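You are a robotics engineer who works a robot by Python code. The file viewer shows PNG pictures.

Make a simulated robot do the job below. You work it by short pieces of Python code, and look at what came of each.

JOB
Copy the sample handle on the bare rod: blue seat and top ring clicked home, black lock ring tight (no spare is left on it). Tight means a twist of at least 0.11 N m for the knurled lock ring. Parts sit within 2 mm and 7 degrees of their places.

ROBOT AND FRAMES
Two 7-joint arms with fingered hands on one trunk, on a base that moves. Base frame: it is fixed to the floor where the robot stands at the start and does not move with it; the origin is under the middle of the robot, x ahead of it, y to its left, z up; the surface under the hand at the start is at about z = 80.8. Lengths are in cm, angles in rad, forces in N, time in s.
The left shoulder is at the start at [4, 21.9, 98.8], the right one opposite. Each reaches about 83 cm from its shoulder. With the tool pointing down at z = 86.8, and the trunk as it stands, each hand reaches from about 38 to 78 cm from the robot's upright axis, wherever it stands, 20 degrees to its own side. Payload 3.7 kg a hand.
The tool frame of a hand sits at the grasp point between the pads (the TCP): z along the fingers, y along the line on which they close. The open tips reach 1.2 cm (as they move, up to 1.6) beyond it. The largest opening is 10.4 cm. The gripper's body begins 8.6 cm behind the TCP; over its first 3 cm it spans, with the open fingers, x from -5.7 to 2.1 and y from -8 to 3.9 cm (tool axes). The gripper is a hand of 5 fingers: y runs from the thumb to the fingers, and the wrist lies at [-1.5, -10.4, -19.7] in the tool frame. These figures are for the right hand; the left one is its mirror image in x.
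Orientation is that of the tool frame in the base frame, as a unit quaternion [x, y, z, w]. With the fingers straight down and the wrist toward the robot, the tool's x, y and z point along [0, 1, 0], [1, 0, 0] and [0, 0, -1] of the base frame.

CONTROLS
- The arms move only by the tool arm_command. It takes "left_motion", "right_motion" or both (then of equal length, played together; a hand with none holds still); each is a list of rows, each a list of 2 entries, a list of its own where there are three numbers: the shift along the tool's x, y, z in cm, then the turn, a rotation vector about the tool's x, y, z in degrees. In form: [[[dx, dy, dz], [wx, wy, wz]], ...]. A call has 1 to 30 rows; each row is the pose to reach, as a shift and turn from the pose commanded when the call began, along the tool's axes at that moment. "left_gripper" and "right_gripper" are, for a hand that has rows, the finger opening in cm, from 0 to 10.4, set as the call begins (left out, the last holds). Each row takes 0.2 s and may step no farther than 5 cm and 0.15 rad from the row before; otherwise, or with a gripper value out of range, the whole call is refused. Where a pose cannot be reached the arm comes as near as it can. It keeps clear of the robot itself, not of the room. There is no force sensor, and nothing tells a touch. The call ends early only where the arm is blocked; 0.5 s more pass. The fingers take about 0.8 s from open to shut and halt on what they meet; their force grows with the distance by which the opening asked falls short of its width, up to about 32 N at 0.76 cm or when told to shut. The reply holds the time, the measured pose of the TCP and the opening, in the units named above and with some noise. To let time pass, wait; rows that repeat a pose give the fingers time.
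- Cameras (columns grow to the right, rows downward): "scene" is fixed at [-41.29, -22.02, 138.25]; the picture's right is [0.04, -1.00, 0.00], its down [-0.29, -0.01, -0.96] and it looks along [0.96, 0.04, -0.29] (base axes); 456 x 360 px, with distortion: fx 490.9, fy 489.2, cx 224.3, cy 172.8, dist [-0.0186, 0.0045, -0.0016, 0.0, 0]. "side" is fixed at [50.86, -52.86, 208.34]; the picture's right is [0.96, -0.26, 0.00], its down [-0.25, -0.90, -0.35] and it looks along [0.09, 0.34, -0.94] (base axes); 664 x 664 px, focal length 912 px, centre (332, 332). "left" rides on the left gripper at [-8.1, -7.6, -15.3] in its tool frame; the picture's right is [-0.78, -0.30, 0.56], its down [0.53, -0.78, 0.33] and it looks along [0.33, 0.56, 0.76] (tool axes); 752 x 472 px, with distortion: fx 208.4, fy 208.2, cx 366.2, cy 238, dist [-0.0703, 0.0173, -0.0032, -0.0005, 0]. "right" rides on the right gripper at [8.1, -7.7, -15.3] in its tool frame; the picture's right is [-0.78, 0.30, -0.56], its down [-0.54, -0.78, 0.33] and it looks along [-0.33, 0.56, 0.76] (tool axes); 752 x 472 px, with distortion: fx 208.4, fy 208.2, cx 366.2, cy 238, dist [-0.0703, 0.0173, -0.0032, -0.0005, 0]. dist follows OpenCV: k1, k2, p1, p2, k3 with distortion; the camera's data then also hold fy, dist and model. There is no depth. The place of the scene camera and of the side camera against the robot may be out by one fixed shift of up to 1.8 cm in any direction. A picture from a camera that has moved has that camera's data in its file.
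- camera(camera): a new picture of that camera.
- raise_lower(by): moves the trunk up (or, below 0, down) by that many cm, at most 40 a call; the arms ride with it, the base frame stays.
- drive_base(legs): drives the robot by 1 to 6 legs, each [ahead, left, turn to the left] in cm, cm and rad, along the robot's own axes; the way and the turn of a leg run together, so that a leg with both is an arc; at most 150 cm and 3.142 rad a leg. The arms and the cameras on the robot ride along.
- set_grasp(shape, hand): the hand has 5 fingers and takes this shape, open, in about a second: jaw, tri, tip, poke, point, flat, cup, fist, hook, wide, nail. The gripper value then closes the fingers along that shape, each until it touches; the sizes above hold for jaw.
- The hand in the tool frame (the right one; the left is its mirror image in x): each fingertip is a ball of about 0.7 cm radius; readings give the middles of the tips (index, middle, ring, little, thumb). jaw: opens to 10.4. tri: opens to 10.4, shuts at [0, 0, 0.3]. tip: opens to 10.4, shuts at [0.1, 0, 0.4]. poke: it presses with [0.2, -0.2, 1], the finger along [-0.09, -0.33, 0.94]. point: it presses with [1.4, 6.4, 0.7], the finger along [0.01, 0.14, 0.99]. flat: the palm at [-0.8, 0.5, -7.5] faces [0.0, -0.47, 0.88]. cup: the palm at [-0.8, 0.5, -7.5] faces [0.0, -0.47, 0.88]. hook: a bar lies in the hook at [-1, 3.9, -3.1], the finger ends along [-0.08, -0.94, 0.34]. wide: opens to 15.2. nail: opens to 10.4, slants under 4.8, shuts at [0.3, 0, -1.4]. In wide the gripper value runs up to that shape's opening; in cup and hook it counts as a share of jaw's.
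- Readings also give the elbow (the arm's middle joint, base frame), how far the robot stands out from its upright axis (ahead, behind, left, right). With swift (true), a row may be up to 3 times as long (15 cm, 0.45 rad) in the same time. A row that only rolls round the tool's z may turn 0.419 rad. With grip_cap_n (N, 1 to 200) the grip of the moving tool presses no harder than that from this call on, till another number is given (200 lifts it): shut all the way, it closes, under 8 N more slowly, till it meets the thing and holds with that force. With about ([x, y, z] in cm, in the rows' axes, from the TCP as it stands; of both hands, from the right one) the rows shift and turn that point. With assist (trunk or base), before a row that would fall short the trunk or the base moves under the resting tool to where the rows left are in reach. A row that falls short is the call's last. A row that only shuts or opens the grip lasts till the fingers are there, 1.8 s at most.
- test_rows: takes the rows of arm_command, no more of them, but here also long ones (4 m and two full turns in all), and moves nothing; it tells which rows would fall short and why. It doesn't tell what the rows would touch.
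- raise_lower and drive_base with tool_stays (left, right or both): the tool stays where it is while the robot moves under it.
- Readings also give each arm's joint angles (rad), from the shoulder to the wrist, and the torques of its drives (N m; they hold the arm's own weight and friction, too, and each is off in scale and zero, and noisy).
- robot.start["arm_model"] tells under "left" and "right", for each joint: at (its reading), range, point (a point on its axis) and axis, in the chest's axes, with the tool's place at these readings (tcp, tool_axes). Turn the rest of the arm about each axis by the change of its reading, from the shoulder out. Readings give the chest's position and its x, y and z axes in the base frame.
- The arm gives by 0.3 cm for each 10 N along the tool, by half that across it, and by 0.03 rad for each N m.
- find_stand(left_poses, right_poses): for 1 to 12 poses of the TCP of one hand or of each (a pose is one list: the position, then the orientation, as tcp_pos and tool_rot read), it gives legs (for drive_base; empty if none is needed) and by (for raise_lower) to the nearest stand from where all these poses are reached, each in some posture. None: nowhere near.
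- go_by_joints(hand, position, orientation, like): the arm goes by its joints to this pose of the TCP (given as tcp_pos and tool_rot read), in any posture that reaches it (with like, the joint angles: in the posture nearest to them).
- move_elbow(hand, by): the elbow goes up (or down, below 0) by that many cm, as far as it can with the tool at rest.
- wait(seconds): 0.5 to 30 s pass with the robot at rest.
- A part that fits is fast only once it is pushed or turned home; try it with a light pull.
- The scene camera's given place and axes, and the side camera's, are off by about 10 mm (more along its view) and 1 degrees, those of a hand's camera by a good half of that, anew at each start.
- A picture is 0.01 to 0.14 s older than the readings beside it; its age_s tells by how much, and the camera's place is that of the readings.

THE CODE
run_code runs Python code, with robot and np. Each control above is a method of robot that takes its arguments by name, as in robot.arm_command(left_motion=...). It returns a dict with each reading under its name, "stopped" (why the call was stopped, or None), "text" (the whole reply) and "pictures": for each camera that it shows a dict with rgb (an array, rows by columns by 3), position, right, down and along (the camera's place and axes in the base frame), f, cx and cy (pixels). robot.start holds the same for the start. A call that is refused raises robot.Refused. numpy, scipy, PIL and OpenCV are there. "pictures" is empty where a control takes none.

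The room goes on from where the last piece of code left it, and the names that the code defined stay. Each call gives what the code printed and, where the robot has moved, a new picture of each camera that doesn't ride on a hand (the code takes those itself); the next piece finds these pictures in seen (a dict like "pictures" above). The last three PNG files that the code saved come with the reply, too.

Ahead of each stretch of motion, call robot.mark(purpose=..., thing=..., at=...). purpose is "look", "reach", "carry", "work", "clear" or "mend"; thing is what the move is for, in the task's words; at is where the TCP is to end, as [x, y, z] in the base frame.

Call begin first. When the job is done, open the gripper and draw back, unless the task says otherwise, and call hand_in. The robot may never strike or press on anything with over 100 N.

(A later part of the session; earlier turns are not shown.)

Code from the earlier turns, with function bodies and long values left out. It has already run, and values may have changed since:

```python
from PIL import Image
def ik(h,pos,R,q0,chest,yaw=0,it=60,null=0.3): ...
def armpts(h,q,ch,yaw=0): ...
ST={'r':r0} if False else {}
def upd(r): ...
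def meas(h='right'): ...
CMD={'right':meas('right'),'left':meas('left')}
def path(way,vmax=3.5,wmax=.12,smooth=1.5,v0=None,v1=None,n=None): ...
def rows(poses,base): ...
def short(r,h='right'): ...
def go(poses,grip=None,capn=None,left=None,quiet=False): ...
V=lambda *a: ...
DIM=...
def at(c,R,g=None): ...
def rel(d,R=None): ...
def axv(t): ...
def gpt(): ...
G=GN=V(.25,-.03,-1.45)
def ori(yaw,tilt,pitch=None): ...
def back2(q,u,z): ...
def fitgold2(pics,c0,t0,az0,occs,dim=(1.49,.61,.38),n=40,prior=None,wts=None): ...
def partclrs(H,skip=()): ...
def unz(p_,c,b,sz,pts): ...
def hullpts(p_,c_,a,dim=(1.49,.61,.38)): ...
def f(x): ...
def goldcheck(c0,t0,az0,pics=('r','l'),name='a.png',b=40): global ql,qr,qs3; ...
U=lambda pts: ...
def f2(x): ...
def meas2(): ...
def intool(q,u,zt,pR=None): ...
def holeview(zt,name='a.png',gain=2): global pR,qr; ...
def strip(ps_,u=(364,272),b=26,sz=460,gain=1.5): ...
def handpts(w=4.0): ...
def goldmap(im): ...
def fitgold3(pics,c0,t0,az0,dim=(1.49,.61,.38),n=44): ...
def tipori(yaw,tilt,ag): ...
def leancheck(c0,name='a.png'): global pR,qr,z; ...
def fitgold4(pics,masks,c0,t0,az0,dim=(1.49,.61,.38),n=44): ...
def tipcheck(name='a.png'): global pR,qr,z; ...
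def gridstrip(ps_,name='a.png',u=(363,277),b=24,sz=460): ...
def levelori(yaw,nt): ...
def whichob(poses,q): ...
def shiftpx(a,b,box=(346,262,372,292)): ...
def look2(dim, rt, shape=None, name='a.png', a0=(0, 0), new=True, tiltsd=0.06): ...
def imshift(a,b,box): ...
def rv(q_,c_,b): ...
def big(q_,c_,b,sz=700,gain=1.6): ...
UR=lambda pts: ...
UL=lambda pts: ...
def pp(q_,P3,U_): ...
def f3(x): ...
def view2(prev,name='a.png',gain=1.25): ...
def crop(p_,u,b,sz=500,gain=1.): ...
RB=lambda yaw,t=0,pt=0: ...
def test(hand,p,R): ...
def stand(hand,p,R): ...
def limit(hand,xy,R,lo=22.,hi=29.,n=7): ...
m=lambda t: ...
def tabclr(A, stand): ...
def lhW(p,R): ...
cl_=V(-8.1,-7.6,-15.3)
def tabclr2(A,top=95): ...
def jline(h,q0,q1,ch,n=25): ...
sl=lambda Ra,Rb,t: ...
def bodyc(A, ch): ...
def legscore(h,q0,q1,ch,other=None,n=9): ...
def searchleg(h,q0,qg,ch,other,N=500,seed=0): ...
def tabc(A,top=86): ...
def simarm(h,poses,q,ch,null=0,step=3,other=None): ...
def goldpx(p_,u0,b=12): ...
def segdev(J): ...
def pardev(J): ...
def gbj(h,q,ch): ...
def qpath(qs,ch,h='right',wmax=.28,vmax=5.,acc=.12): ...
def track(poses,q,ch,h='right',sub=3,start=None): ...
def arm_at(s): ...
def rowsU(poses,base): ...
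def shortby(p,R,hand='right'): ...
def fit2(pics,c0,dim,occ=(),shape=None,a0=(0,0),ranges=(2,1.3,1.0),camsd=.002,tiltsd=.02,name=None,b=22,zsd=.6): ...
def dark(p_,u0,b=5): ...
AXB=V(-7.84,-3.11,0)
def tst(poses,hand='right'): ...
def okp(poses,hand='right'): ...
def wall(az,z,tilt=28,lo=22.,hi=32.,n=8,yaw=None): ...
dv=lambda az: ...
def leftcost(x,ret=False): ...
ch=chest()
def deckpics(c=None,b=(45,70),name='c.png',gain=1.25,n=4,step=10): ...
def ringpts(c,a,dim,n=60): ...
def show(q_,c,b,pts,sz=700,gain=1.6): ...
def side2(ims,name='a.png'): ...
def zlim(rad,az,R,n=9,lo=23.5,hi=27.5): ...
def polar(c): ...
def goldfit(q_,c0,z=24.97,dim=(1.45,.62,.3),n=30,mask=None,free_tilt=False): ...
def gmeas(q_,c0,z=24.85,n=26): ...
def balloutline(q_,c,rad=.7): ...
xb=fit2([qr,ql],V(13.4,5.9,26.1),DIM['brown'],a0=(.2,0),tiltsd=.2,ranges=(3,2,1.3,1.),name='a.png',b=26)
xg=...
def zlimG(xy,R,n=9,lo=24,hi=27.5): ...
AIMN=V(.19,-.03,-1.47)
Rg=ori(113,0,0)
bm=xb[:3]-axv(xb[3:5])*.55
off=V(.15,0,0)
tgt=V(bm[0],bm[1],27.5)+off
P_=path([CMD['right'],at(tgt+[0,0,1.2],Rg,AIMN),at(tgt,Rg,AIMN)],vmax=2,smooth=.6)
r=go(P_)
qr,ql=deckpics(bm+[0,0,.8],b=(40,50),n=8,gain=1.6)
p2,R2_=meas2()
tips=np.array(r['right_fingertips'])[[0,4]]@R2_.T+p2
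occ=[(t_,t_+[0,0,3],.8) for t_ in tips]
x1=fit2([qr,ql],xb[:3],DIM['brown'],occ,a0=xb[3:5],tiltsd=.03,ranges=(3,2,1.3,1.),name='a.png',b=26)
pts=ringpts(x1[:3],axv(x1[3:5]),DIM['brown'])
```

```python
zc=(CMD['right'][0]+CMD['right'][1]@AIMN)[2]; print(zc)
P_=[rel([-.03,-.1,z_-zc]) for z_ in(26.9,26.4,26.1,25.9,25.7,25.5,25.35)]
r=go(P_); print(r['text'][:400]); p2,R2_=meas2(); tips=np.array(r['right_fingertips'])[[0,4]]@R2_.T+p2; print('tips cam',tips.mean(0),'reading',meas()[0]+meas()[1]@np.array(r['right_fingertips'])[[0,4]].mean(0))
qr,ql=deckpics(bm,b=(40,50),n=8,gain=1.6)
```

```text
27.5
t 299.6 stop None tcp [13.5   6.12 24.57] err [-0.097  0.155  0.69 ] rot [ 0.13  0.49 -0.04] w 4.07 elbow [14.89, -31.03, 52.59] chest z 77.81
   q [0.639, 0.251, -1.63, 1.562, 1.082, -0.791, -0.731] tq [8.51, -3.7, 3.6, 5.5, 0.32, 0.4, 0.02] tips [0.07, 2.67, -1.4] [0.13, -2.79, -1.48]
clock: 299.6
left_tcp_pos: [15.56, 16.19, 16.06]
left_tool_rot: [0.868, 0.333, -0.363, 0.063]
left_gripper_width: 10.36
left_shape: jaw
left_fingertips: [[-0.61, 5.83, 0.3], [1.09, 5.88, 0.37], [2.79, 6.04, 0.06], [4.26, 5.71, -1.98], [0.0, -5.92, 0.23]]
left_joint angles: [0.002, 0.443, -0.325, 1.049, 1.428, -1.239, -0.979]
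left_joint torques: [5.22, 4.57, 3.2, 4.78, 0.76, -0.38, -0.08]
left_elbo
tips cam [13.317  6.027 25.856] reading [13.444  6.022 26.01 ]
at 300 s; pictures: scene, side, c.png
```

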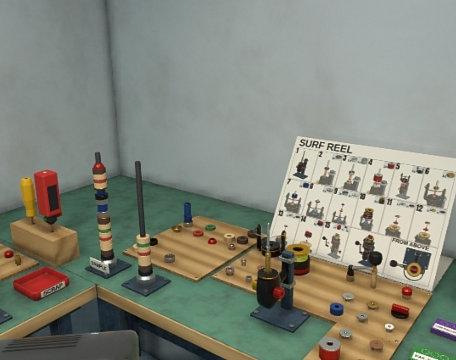

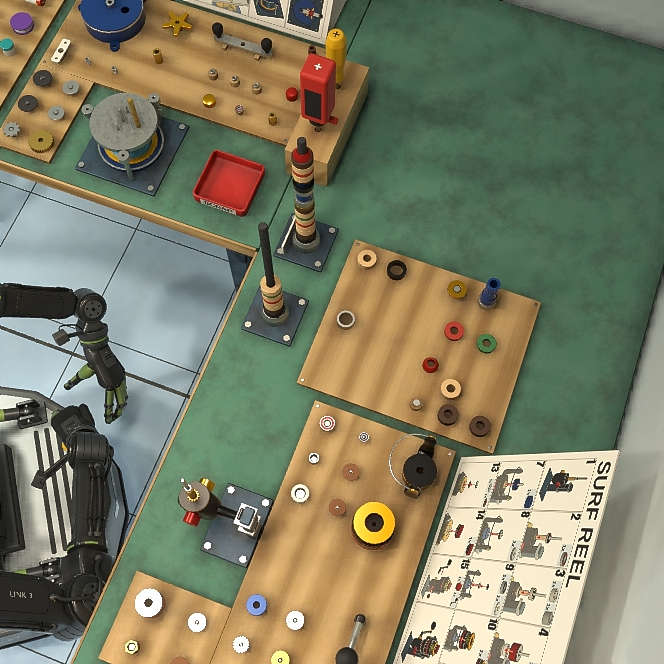

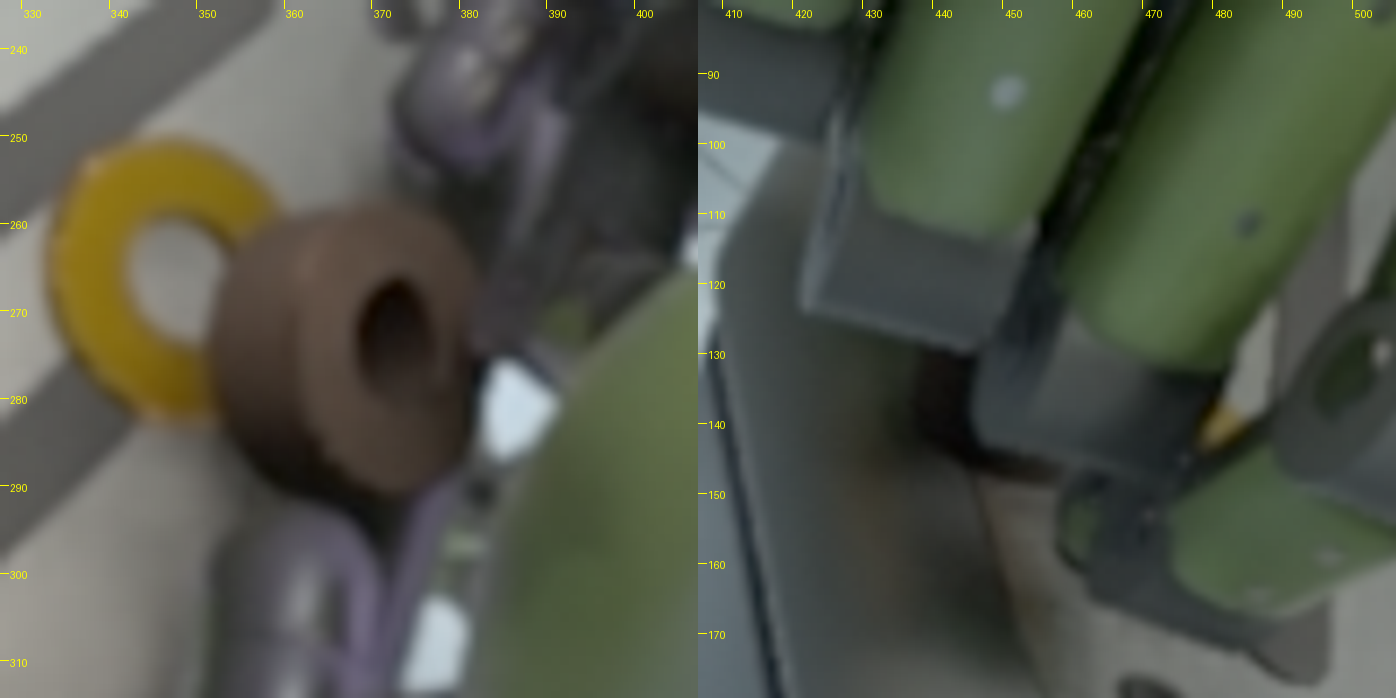

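```python
print([l for l in r['text'].split('\n') if 'short' in l or 'row' in l])
CMD['right']=(meas()[0]+[.08,-.1,.08],Rg)
r=go([CMD['right']]*3,grip=2.3,capn=5); t=np.array(r['right_fingertips']); print('gap',np.linalg.norm(t[0]-t[4]))
if np.linalg.norm(t[0]-t[4])>4.3:
    r=upd(robot.wait(seconds=.5)); t=np.array(r['right_fingertips']); print('gap',np.linalg.norm(t[0]-t[4]),t[0],t[4])
qr,ql=deckpics(bm,b=(40,50),n=8,gain=1.6)
```

```text
["right hand out of reach, approached as far as the arm can: row 5 (row 5: the arm would meet the robot's body; short by 0.4 cm and 0.0 rad)"]
t 301.5 stop None tcp [13.51  6.12 24.59] err [-0.07  0.1  -0.06] rot [ 0.16  0.38 -0.16] w 2.41 elbow [14.89, -31.03, 52.59] chest z 77.81
   q [0.639, 0.251, -1.63, 1.564, 1.082, -0.791, -0.731] tq [8.35, -3.72, 3.67, 5.55, 0.36, 0.4, -0.04] tips [0.13, 1.88, -1.43] [0.16, -1.97, -1.54]
gap 3.8516879416692102
at 302 s; pictures: scene, side, c.png
```

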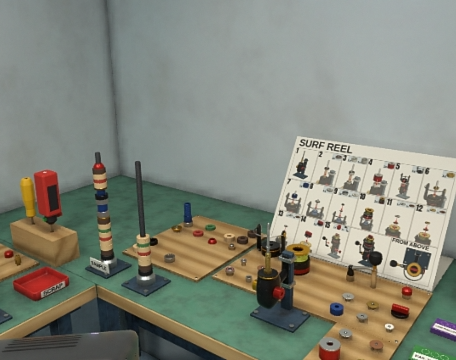

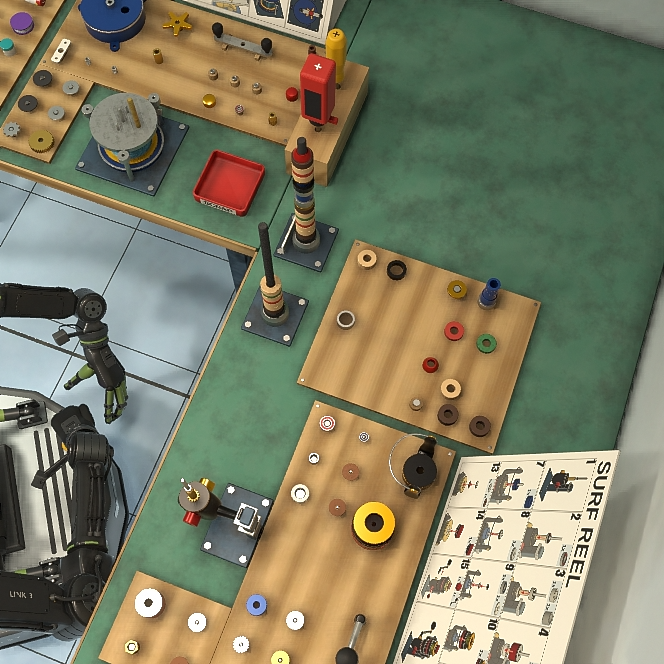

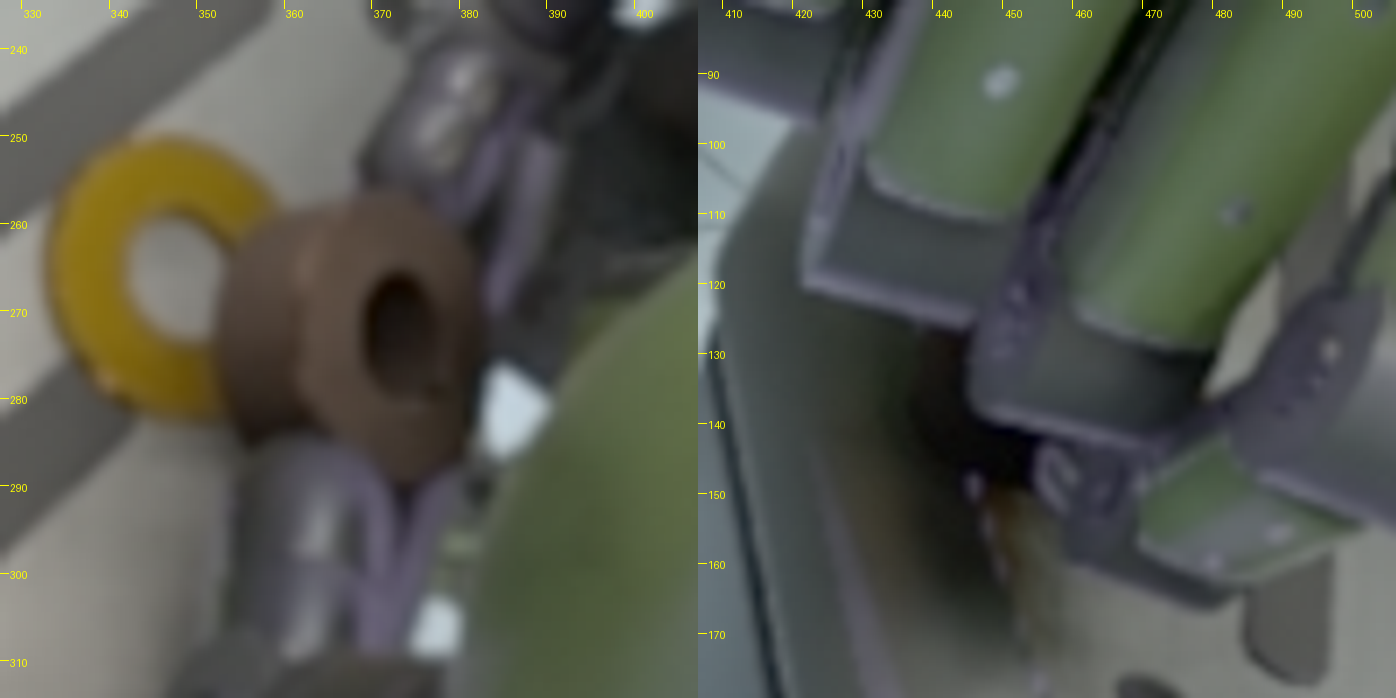

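```python
pa_=qr; GOLD=V(11.745,5.29,25.0); AZ=23.2; d=dv(AZ); tn=dv(AZ+90)
p2,R2_=meas2(); RTN=R2_.T@(x1[:3]+[0,0,.02]-p2); ABN=R2_.T@axv(x1[3:5]); print(RTN,ABN)
Rq=ori(118,-10,0); cnow=CMD['right'][0]+CMD['right'][1]@RTN; coff=cnow-x1[:3]; print('cmd minus camera',coff)
tg=GOLD-d*3.5; tg[2]=26.75
P_=[rel([0,0,.3]),rel([0,0,.7]-d*.1)]; P_+=path([P_[-1],(tg+coff+[0,0,.25]+d*2-Rq@RTN,sl(Rg,Rq,.7)),(tg+coff-Rq@RTN,Rq)],vmax=1.5,smooth=.5,v0=.5); print(len(P_),tst(P_))
robot.mark(purpose='mend',thing='gold ring',at=np.round(P_[-1][0],1).tolist())
r=go(P_); qr,ql=deckpics(GOLD-d*1.7+[0,0,.6],b=(40,55),n=8,gain=1.6)
p2,R2_=meas2(); pts=np.r_[ringpts(p2+R2_@RTN,R2_@ABN,DIM['brown']),ringpts(GOLD,V(0,0,1.),(1.45,.62,.3))]
side2([show(q_,GOLD-d*2+[0,0,.6],b_,pts,gain=1.8) for q_,b_ in((qr,38),(ql,55))],'b.png')
```

```text
[ 0.09  -0.174 -1.705] [-0.241 -0.019 -0.97 ]
cmd minus camera [ 0.146 -0.098  0.222]
7 every row is in reach
t 303.3 stop None tcp [ 8.76  4.17 25.2 ] err [-0.172  0.022 -0.109] rot [-0.09  0.27  0.13] w 2.37 elbow [11.74, -34.53, 52.1] chest z 77.81
   q [0.543, 0.37, -1.686, 1.794, 0.733, -0.75, -0.641] tq [6.91, -2.56, 3.32, 6.01, 0.29, 0.43, 0.01] tips [0.24, 1.84, -1.38] [0.22, -1.96, -1.5]
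at 303 s; pictures: scene, side, c.png, a.png, b.png
```

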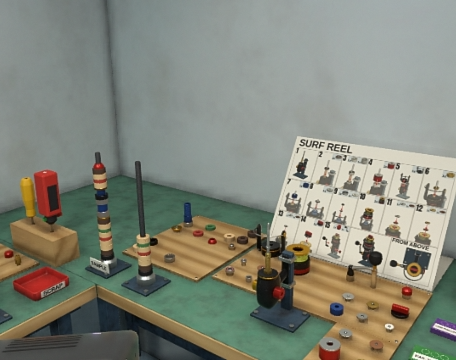

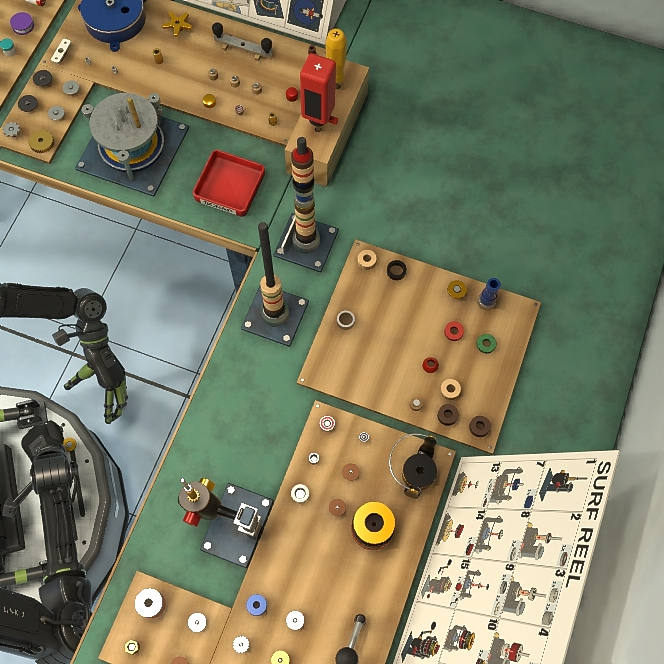

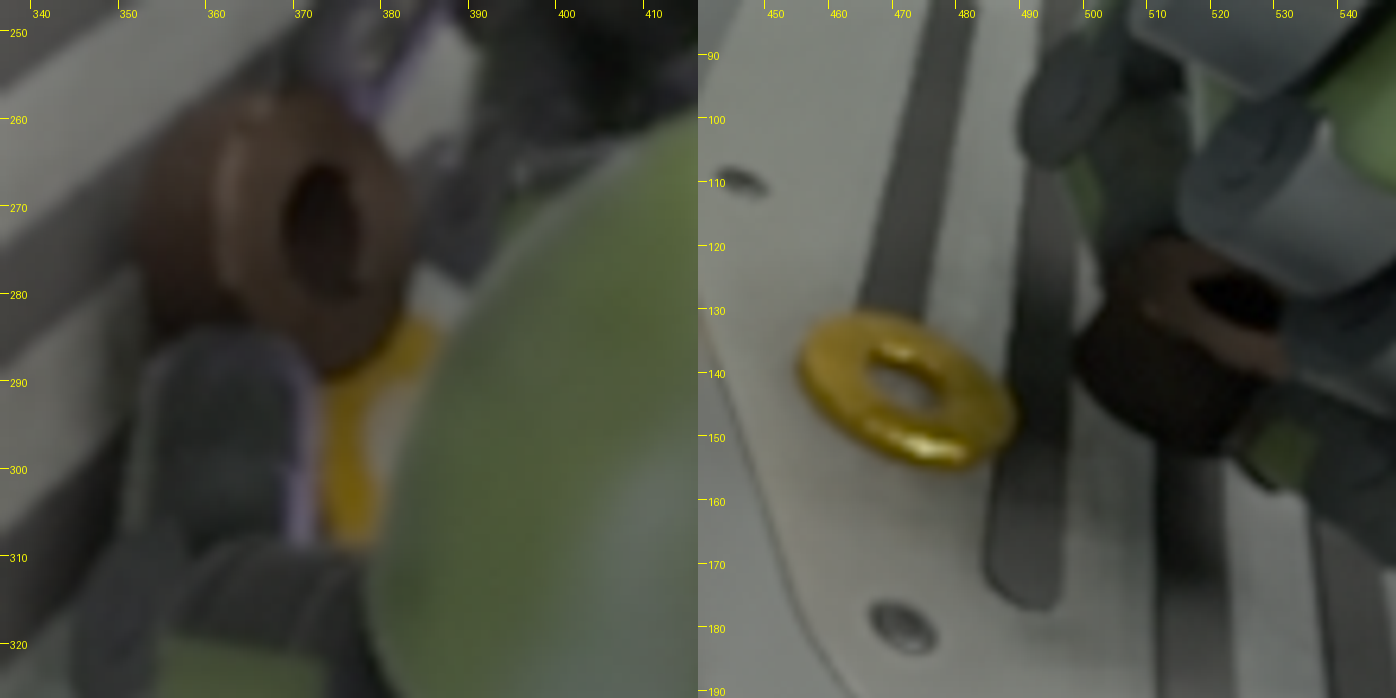

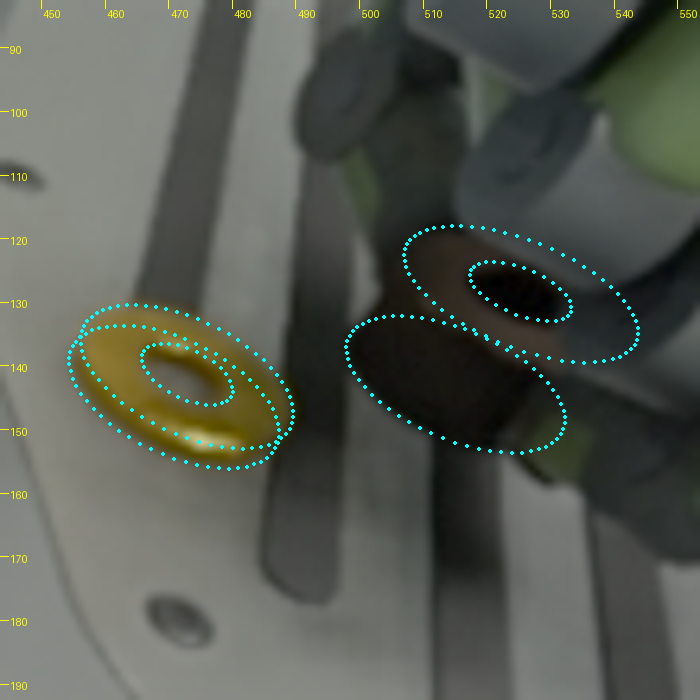

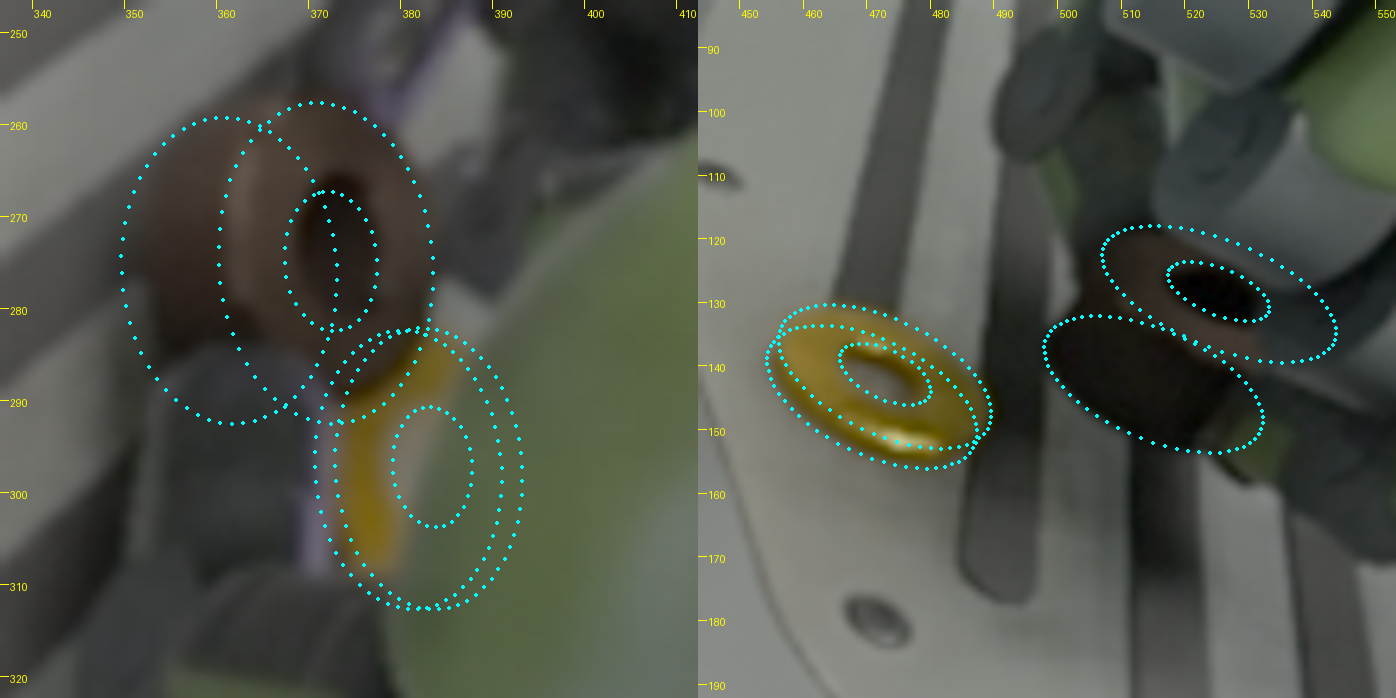

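```python
def Rcatch(az,pitch=0):
    z=-dv(az)*np.cos(np.radians(pitch))-V(0,0,np.sin(np.radians(pitch))); x=dv(az+90); return np.c_[x,np.cross(z,x),z]
GL=V(-.02,-.03,.34)
for aa in (23,35,45,55):
    Rc=Rcatch(aa); c=AXB+d*27.5+[0,0,24.95]; q,e,mg,el=ik('left',c-Rc@GL,Rc,np.array(ST['r']['left_joint angles']),ch,it=60,null=0)
    print(aa,np.round(q,2),'e %.2f mg %.2f'%(e,mg),np.round(el),round(tabc(armpts('left',q,ch),82),1),'cam',np.round(c+Rc@cl_,1))
Rc=Rcatch(40); c=AXB+d*30+[0,0,24.95]
WL=[CMD['left'],(V(22,16,19),sl(CMD['left'][1],Rc,.55)),at(c+d*1.5,sl(CMD['left'][1],Rc,.95),GL),at(c,Rc,GL)]
PLft=path(WL,vmax=3,smooth=1.2); print(len(PLft),tst(PLft,'left')); simarm('left',PLft,np.array(ST['r']['left_joint angles']),ch,step=2);
```

```text
23 [ 0.45  0.18 -0.61  0.76  1.01 -1.84  0.63] e 0.00 mg 0.17 [11. 23. 51.] 19.2 cam [34.7  6.2 32.6]
35 [ 0.34  0.26 -0.53  0.91  1.1  -1.78  0.78] e 0.00 mg 0.22 [ 8. 26. 50.] 19.2 cam [34.6  9.9 32.6]
45 [ 0.24  0.31 -0.46  1.02  1.17 -1.72  0.89] e 0.00 mg 0.29 [ 5. 28. 49.] 19.5 cam [34.  12.8 32.6]
55 [ 0.13  0.36 -0.39  1.13  1.24 -1.63  1.  ] e 0.00 mg 0.38 [ 2. 29. 49.] 19.8 cam [32.8 15.6 32.6]
16 every row is in reach
0 [16. 16. 16.] q [ 0.03  0.44 -0.33  1.03  1.41 -1.24 -0.93] e 0.0 el [-1. 32. 49.] clear 19.6
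2 [17. 16. 17.] q [ 0.1   0.43 -0.38  0.99  1.35 -1.27 -0.7 ] e 0.0 el [ 1. 32. 49.] clear 19.2
4 [19. 16. 18.] q [ 0.2   0.41 -0.42  0.91  1.28 -1.33 -0.45] e 0.0 el [ 4. 31. 50.] clear 18.6
6 [21. 16. 18.] q [ 0.31  0.37 -0.46  0.78  1.22 -1.4  -0.25] e 0.0 el [ 7. 30. 50.] clear 18.0
8 [22. 16. 19.] q [ 0.42  0.33 -0.5   0.64  1.18 -1.47 -0.06] e 0.0 el [10. 28. 51.] clear 17.4
10 [22. 13. 22.] q [ 0.42  0.31 -0.52  0.71  1.15 -1.57  0.24] e 0.0 el [10. 28. 51.] clear 17.7
12 [22. 11. 24.] q [ 0.42  0.29 -0.52  0.76  1.14 -1.67  0.53] e 0.0 el [10. 27. 51.] clear 17.9
14 [21.  9. 25.] q [ 0.4   0.28 -0.52  0.81  1.15 -1.74  0.74] e 0.0 el [10. 27. 50.] clear 18.4
15 [20.  9. 25.] q [ 0.38  0.28 -0.52  0.83  1.15 -1.75  0.78] e 0.0 el [ 9. 27. 50.] clear 18.5
at 303 s; pictures: scene, side
```

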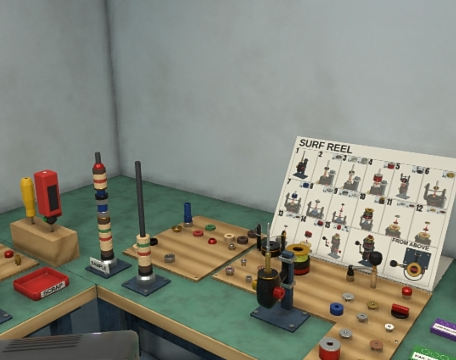

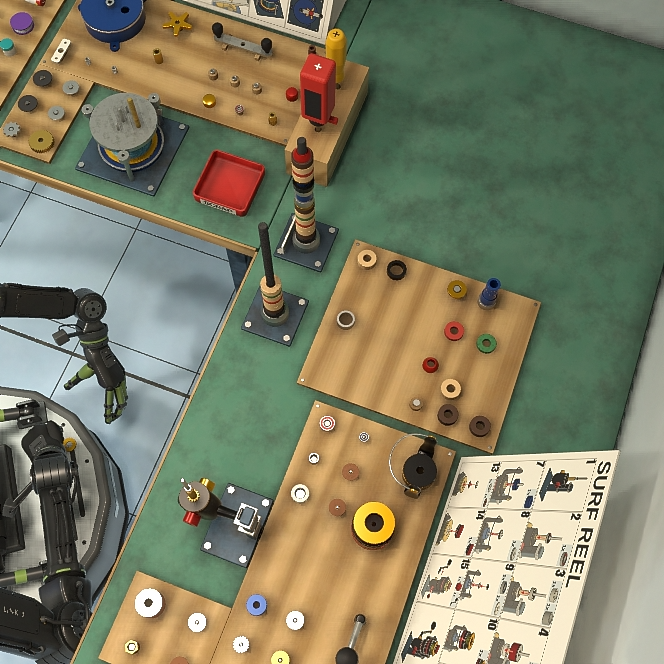

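```python
RTN=V(.11,-.04,-1.72); Rq=ori(115,-6,0)
def tipz():
    p,R=meas(); return (p+R@np.array(ST['r']['right_fingertips'])[[0,4]].mean(0))[2]
def pushstate(gguess,b=(38,52)):
    global qr,ql
    qr,ql=deckpics(gguess-d*1.5+[0,0,.5],b=b,n=8,gain=1.6); p2,R2_=meas2(); cb=p2+R2_@RTN; ab=R2_@ABN; lowc=cb-ab*1.25
    xg=fit2([ql],gguess,(1.45,.62,.3),occ=[(cb-ab*.3,cb-ab*1.,1.45)],tiltsd=.08,zsd=.02,ranges=(4,2.5,1.5,1.))
    pts=np.r_[ringpts(cb,ab,DIM['brown']),ringpts(xg[:3],axv(xg[3:5]),(1.45,.62,.3))]
    side2([show(q_,gguess-d*1.5+[0,0,.5],b_,pts,gain=1.8) for q_,b_ in zip((qr,ql),b)],'b.png')
    import os; os.remove('a.png')
    print('gold',np.round(xg[:3],2),polar(xg),'tilt',np.round(np.degrees(xg[3:5]),1),'| brown low centre',np.round(lowc,2),'gap %.2f lateral %.2f'%((xg[:3]-lowc)@d,(xg[:3]-lowc)@tn),'tip z %.2f'%tipz())
    return xg
p2,R2_=meas2(); lowT=RTN-ABN*1.25; lowc=p2+R2_@lowT; print(lowc,(GOLD-lowc)@d,(GOLD-lowc)@tn,tipz())
pc_,Rc_=CMD['right']; lowcmd=pc_+Rc_@lowT; tipT=np.array(ST['r']['right_fingertips'])[[0,4]].mean(0)
l1=lowcmd+tn*((GOLD-lowc)@tn)+d*((GOLD-lowc)@d-3.2); p1=l1-Rq@lowT; p1[2]=pc_[2]+(Rc_@tipT)[2]-(Rq@tipT)[2]+(26.1-tipz())
P_=[((pc_+p1)/2,sl(Rc_,Rq,.5)),(p1,Rq)]+[(p1+d*s_,Rq) for s_ in(.3,.6,.95,1.25)]; print(tst(P_))
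r=go(P_); xg=pushstate(GOLD+d*.9)
```

```text
[ 8.337  3.887 25.474] 3.6854814456157627 -0.05287461919255022 26.580470144210793
every row is in reach
t 305.0 stop None tcp [10.59  4.7  24.7 ] err [ 0.058 -0.047 -0.098] rot [0.15 0.16 0.24] w 2.29 elbow [12.66, -33.52, 52.21] chest z 77.81
   q [0.574, 0.33, -1.663, 1.714, 0.85, -0.756, -0.651] tq [7.05, -2.74, 3.15, 5.92, 0.24, 0.5, 0.05] tips [0.19, 1.79, -1.28] [0.23, -2.08, -1.47]
gold [12.77  5.69 25.  ] (22.41, 23.1) tilt [1.1 0.7] | brown low centre [10.02  4.57 25.07] gap 2.97 lateral -0.05 tip z 26.05
at 305 s; pictures: scene, side, c.png, b.png
```

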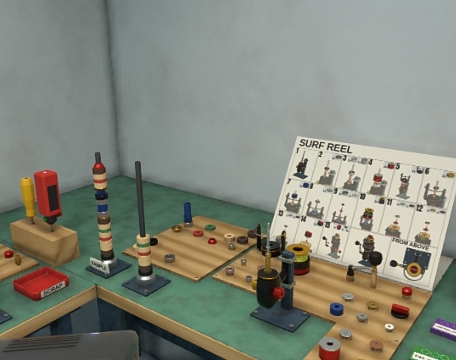

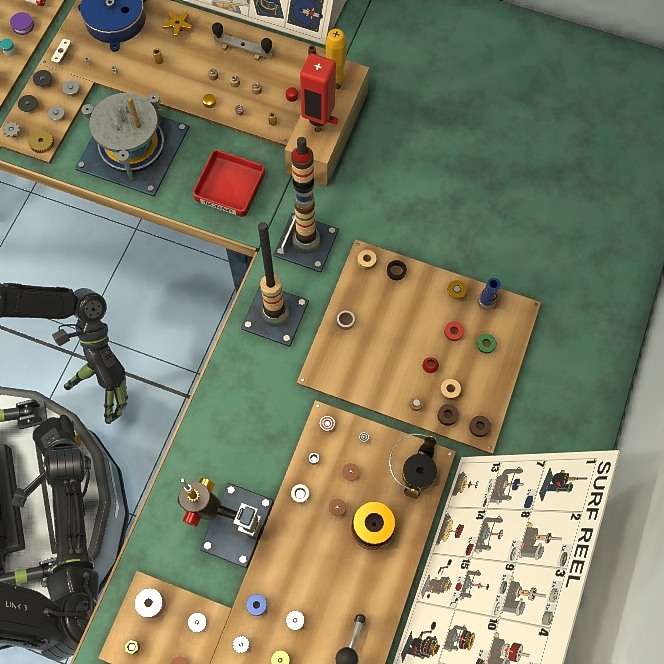

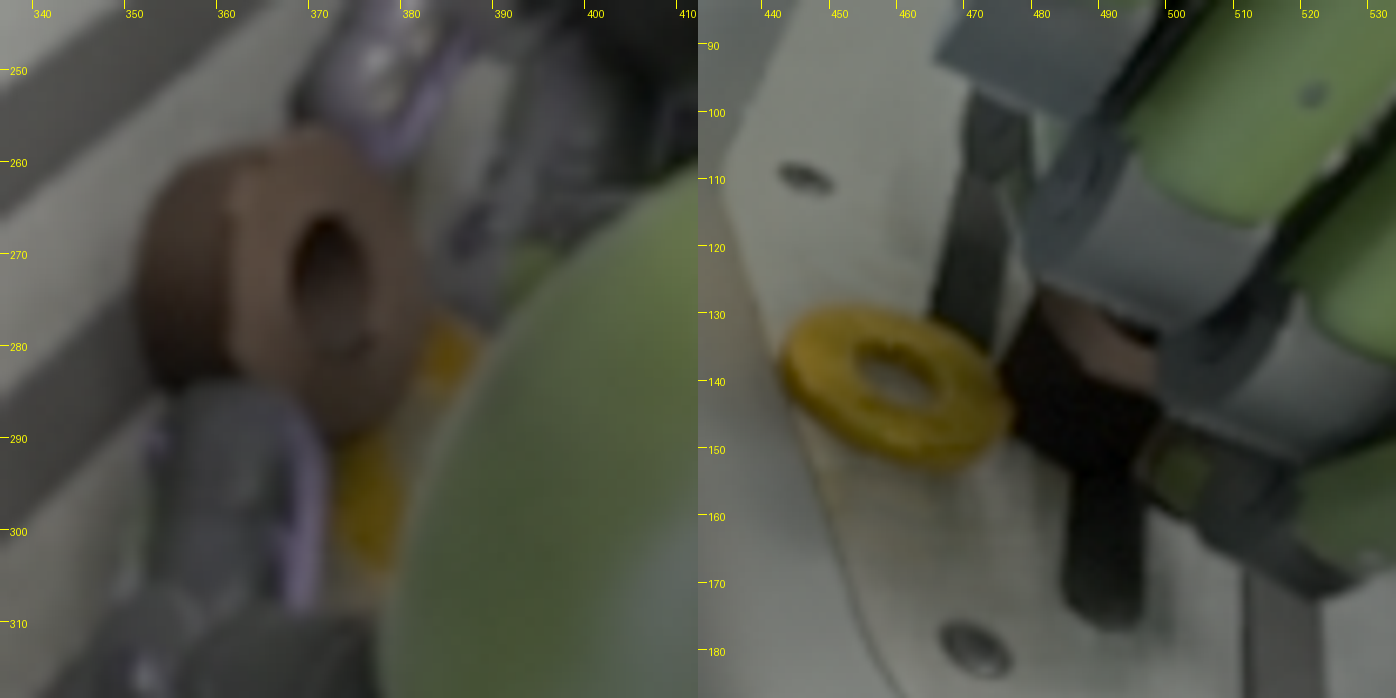

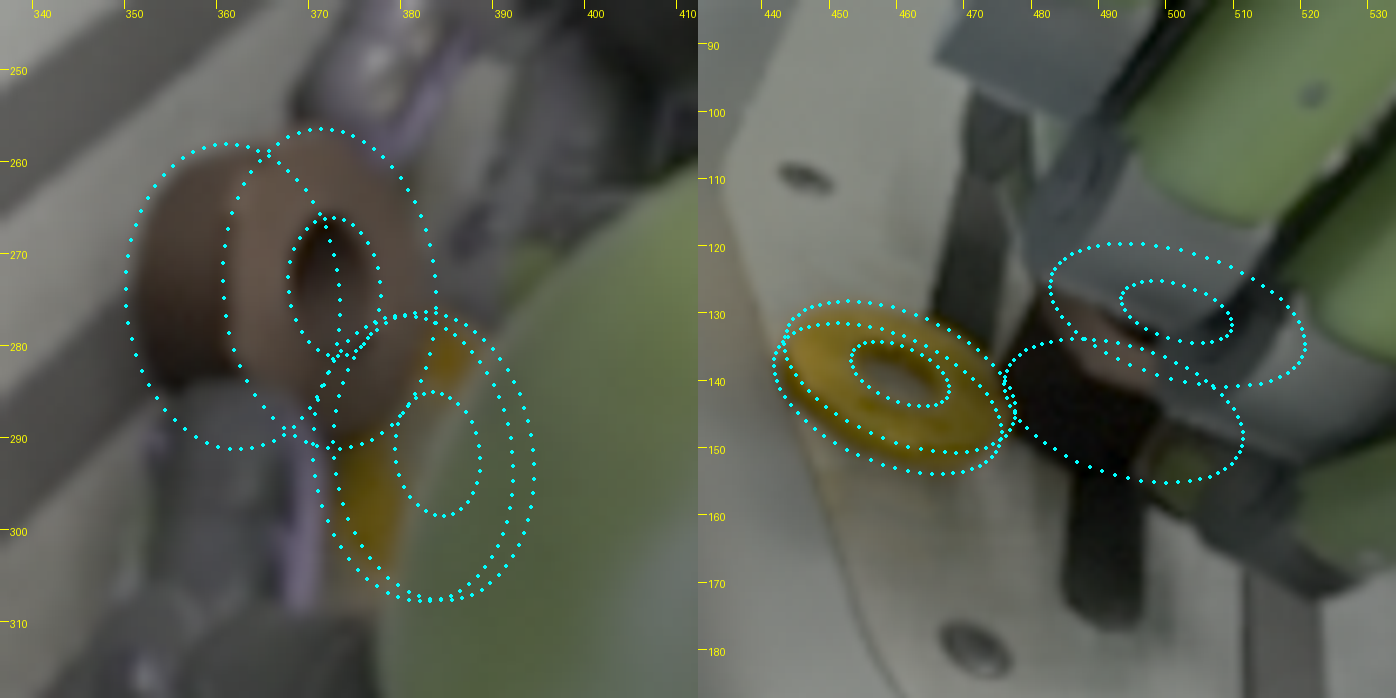

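```python
r=go([rel(d*s_+[0,0,-.02]) for s_ in(.3,.7,1.1,1.35)]); xg=pushstate(xg[:3]+d*1.35)
```

```text
t 306.2 stop None tcp [11.78  5.32 24.47] err [ 0.007  0.041 -0.308] rot [0.24 0.3  0.11] w 2.29 elbow [13.56, -32.98, 52.37] chest z 77.81
   q [0.597, 0.309, -1.66, 1.674, 0.897, -0.749, -0.681] tq [7.39, -2.64, 3.46, 5.58, 0.38, 0.57, -0.06] tips [0.19, 1.79, -1.28] [0.23, -2.08, -1.47]
gold [14.07  6.26 24.99] (23.83, 23.2) tilt [0.5 0.3] | brown low centre [11.34  5.22 24.92] gap 2.92 lateral -0.11 tip z 25.82
at 306 s; pictures: scene, side, c.png, b.png
```

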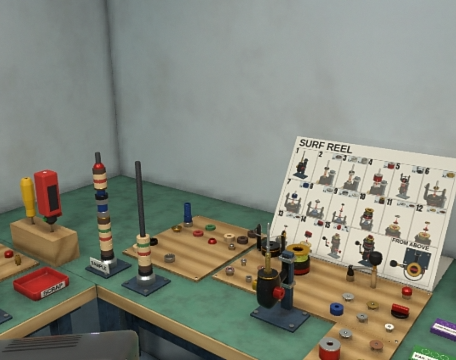

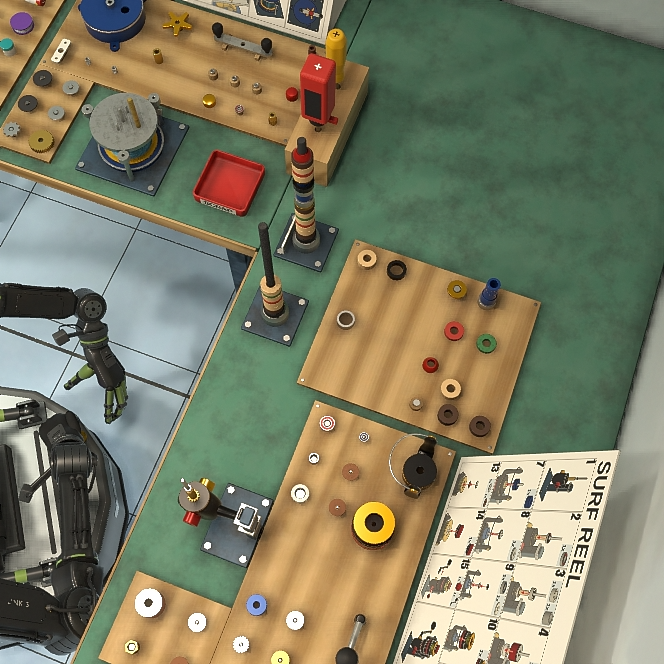

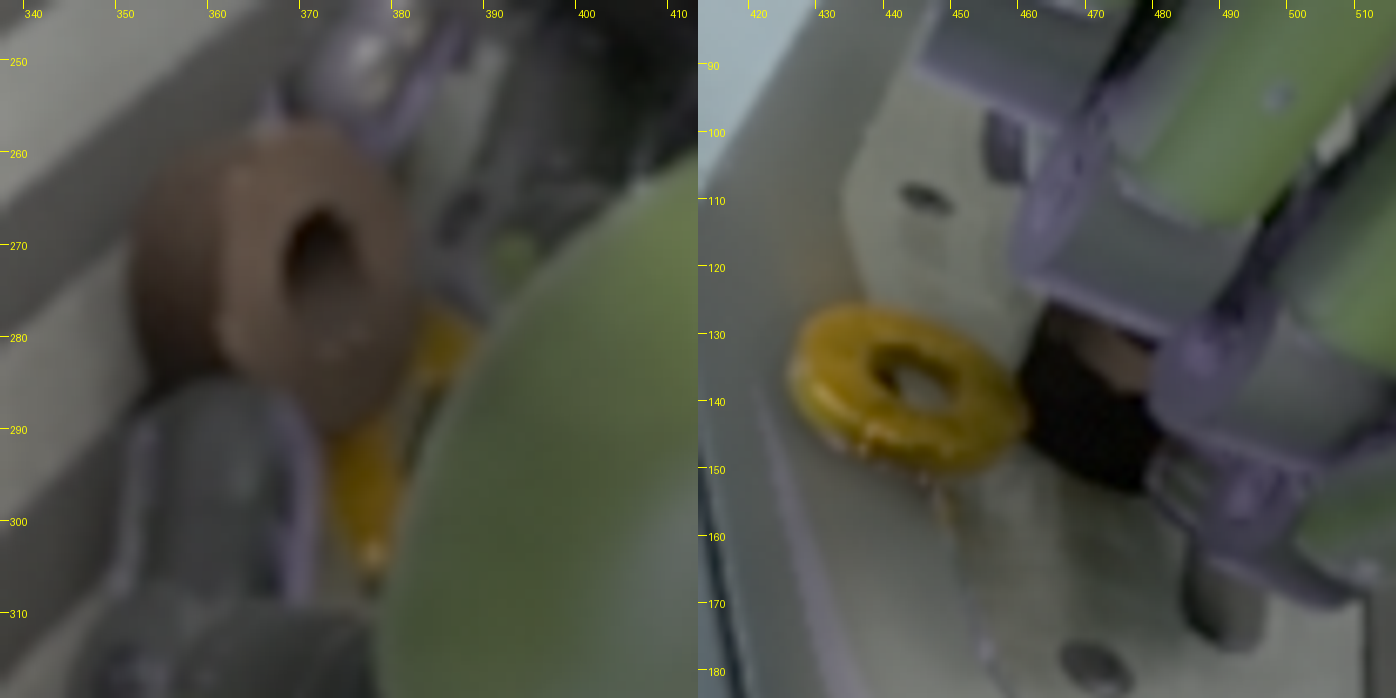

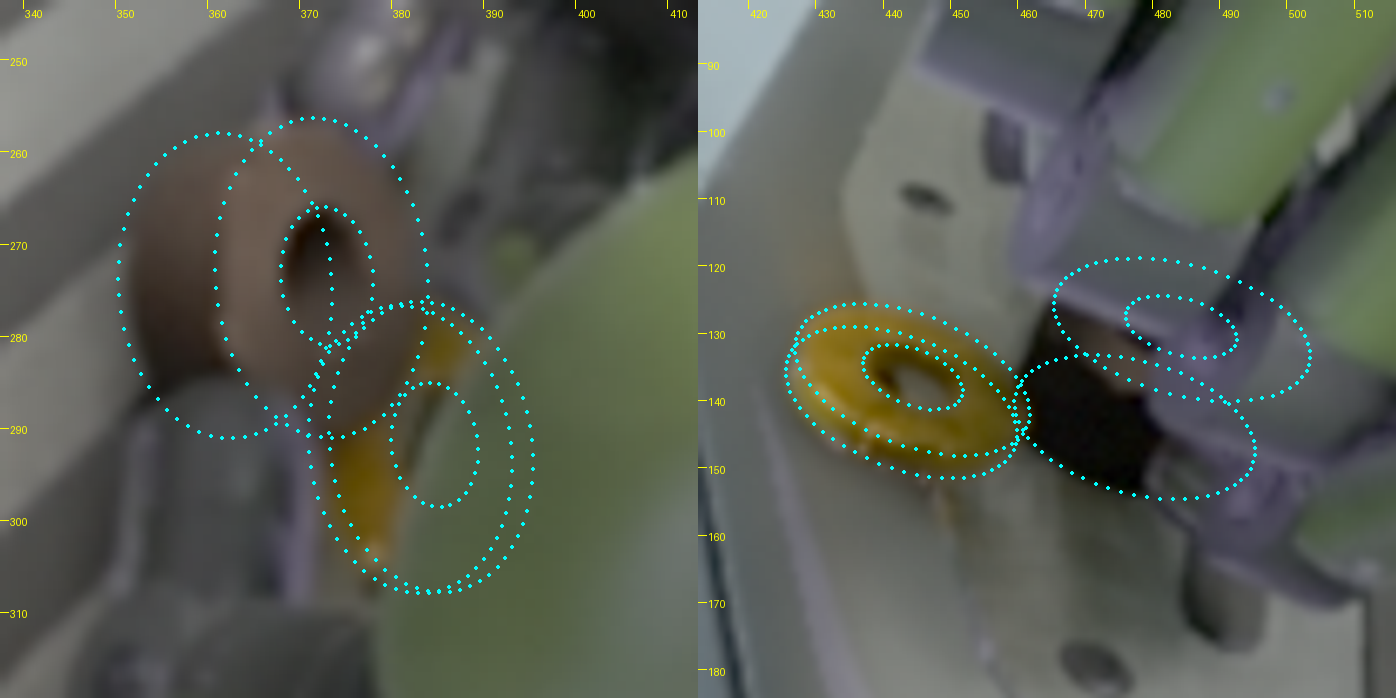

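```python
r=go([rel(d*s_+[0,0,.07]) for s_ in(.25,.5,.7)]); xg=pushstate(xg[:3]+d*.7)
```

```text
t 307.2 stop None tcp [12.23  5.56 24.59] err [-0.187  0.005 -0.258] rot [0.24 0.3  0.22] w 2.29 elbow [13.86, -32.41, 52.52] chest z 77.81
   q [0.607, 0.297, -1.656, 1.655, 0.92, -0.749, -0.696] tq [8.22, -3.35, 3.66, 5.5, 0.43, 0.58, -0.07] tips [0.19, 1.79, -1.28] [0.23, -2.08, -1.47]
gold [14.69  6.54 24.99] (24.51, 23.2) tilt [0.9 0.3] | brown low centre [11.88  5.63 24.99] gap 2.94 lateral -0.27 tip z 25.94
at 307 s; pictures: scene, side, c.png, b.png
```

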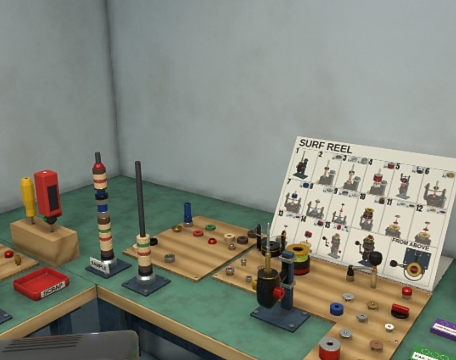

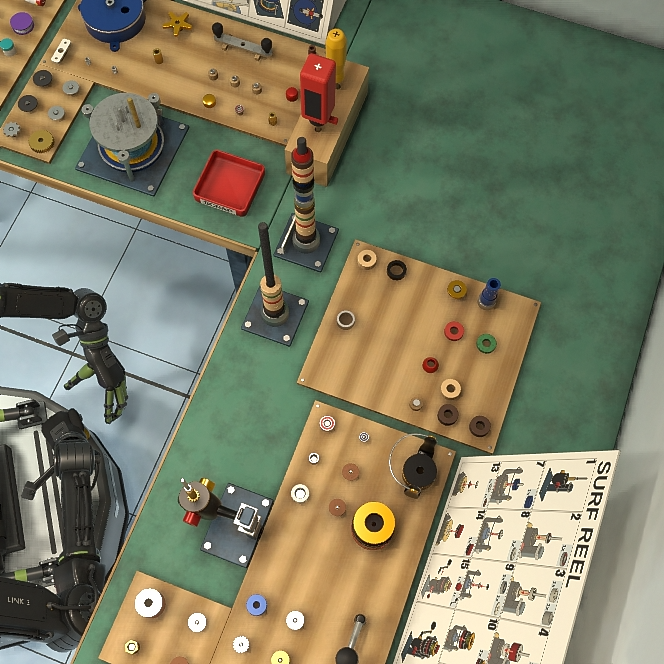

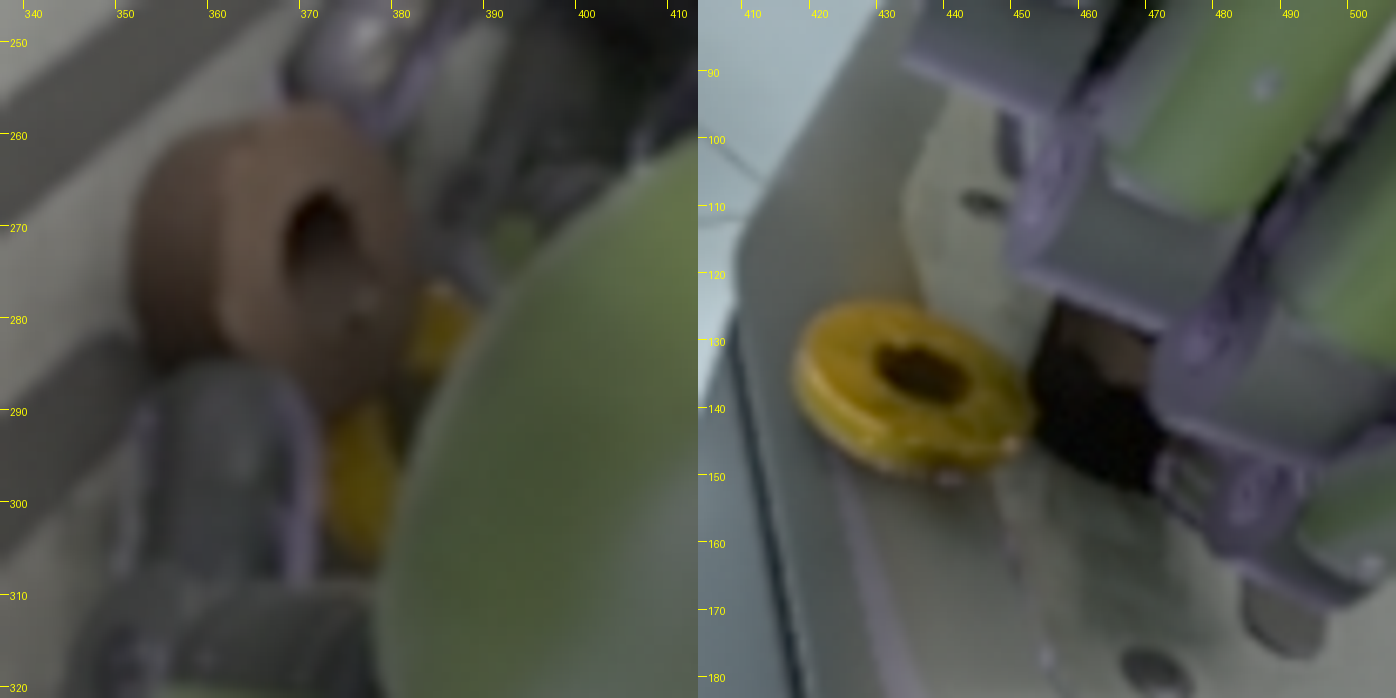

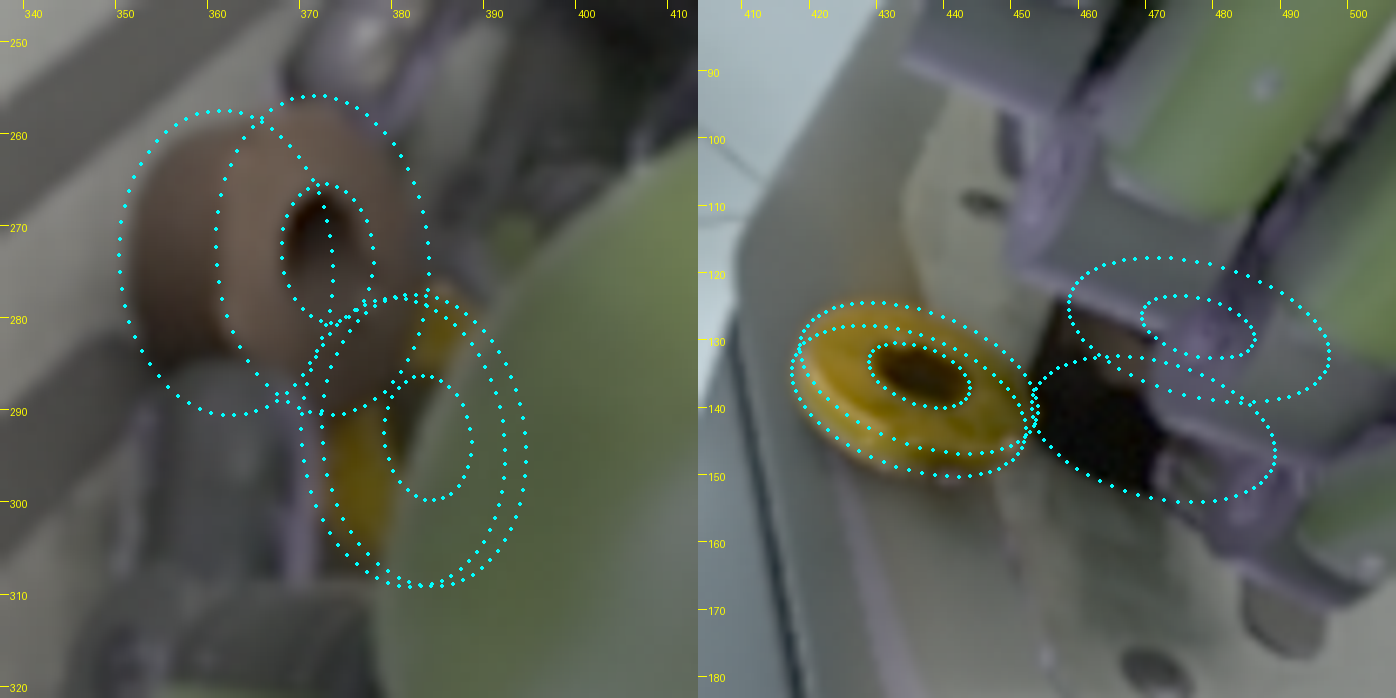

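```python
GOLD=xg[:3].copy(); QLREF=ql
r=upd(robot.set_grasp(shape='tip',hand='left')); print(r['left_fingertips'],r['right_fingertips'][0],r['right_fingertips'][4])
Rc=Rcatch(42); c=AXB+d*28.6+[0,0,24.85]
WL=[CMD['left'],(V(22,16,19),sl(CMD['left'][1],Rc,.55)),at(c+d*2.2+[0,1,-.3],sl(CMD['left'][1],Rc,.95),GL),at(c,Rc,GL)]
PLft=path(WL,vmax=3,smooth=1.0); tt=tst(PLft,'left'); print(len(PLft),tt)
assert 'every row is in reach' in tt
def gol(poses,grip=None,capn=None):
    kw=dict(left_motion=rows(poses,CMD['left']))
    if grip is not None: kw['left_gripper']=float(grip)
    if capn is not None: kw['grip_cap_n']=capn
    r=upd(robot.arm_command(**kw)); CMD['left']=poses[-1]; short(r,'left'); print([l for l in r['text'].split('\n') if 'short' in l]); return r
r=gol(PLft,grip=1.1)
qr,ql=deckpics(GOLD+d*1.5,b=(55,55),n=8,gain=1.5)
Image.fromarray(np.concatenate([np.asarray(qr['rgb']),np.asarray(ql['rgb'])],0).astype(np.uint8)).resize((1128,1416),Image.LANCZOS).save('b.png')
```

```text
[[-0.02, 5.75, 0.2], [0.9, -0.4, -4.24], [2.55, -0.78, -5.11], [3.63, -0.88, -5.63], [0.0, -5.92, 0.23]] [0.19, 1.79, -1.28] [0.23, -2.08, -1.47]
17 every row is in reach
t 312.5 stop None tcp [18.51  8.34 24.66] err [-0.177 -0.059 -0.16 ] rot [ 0.17  0.19 -0.16] w 1.09 elbow [7.18, 27.1, 49.23] chest z 77.81
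   q [0.297, 0.293, -0.476, 0.951, 1.147, -1.745, 0.843] tq [9.43, 1.2, 2.24, 4.15, 0.64, -0.58, -0.03] tips [-0.09, 1.26, 0.48] [-0.05, -1.33, 0.28]
[]
at 313 s; pictures: scene, side, c.png, b.png
```

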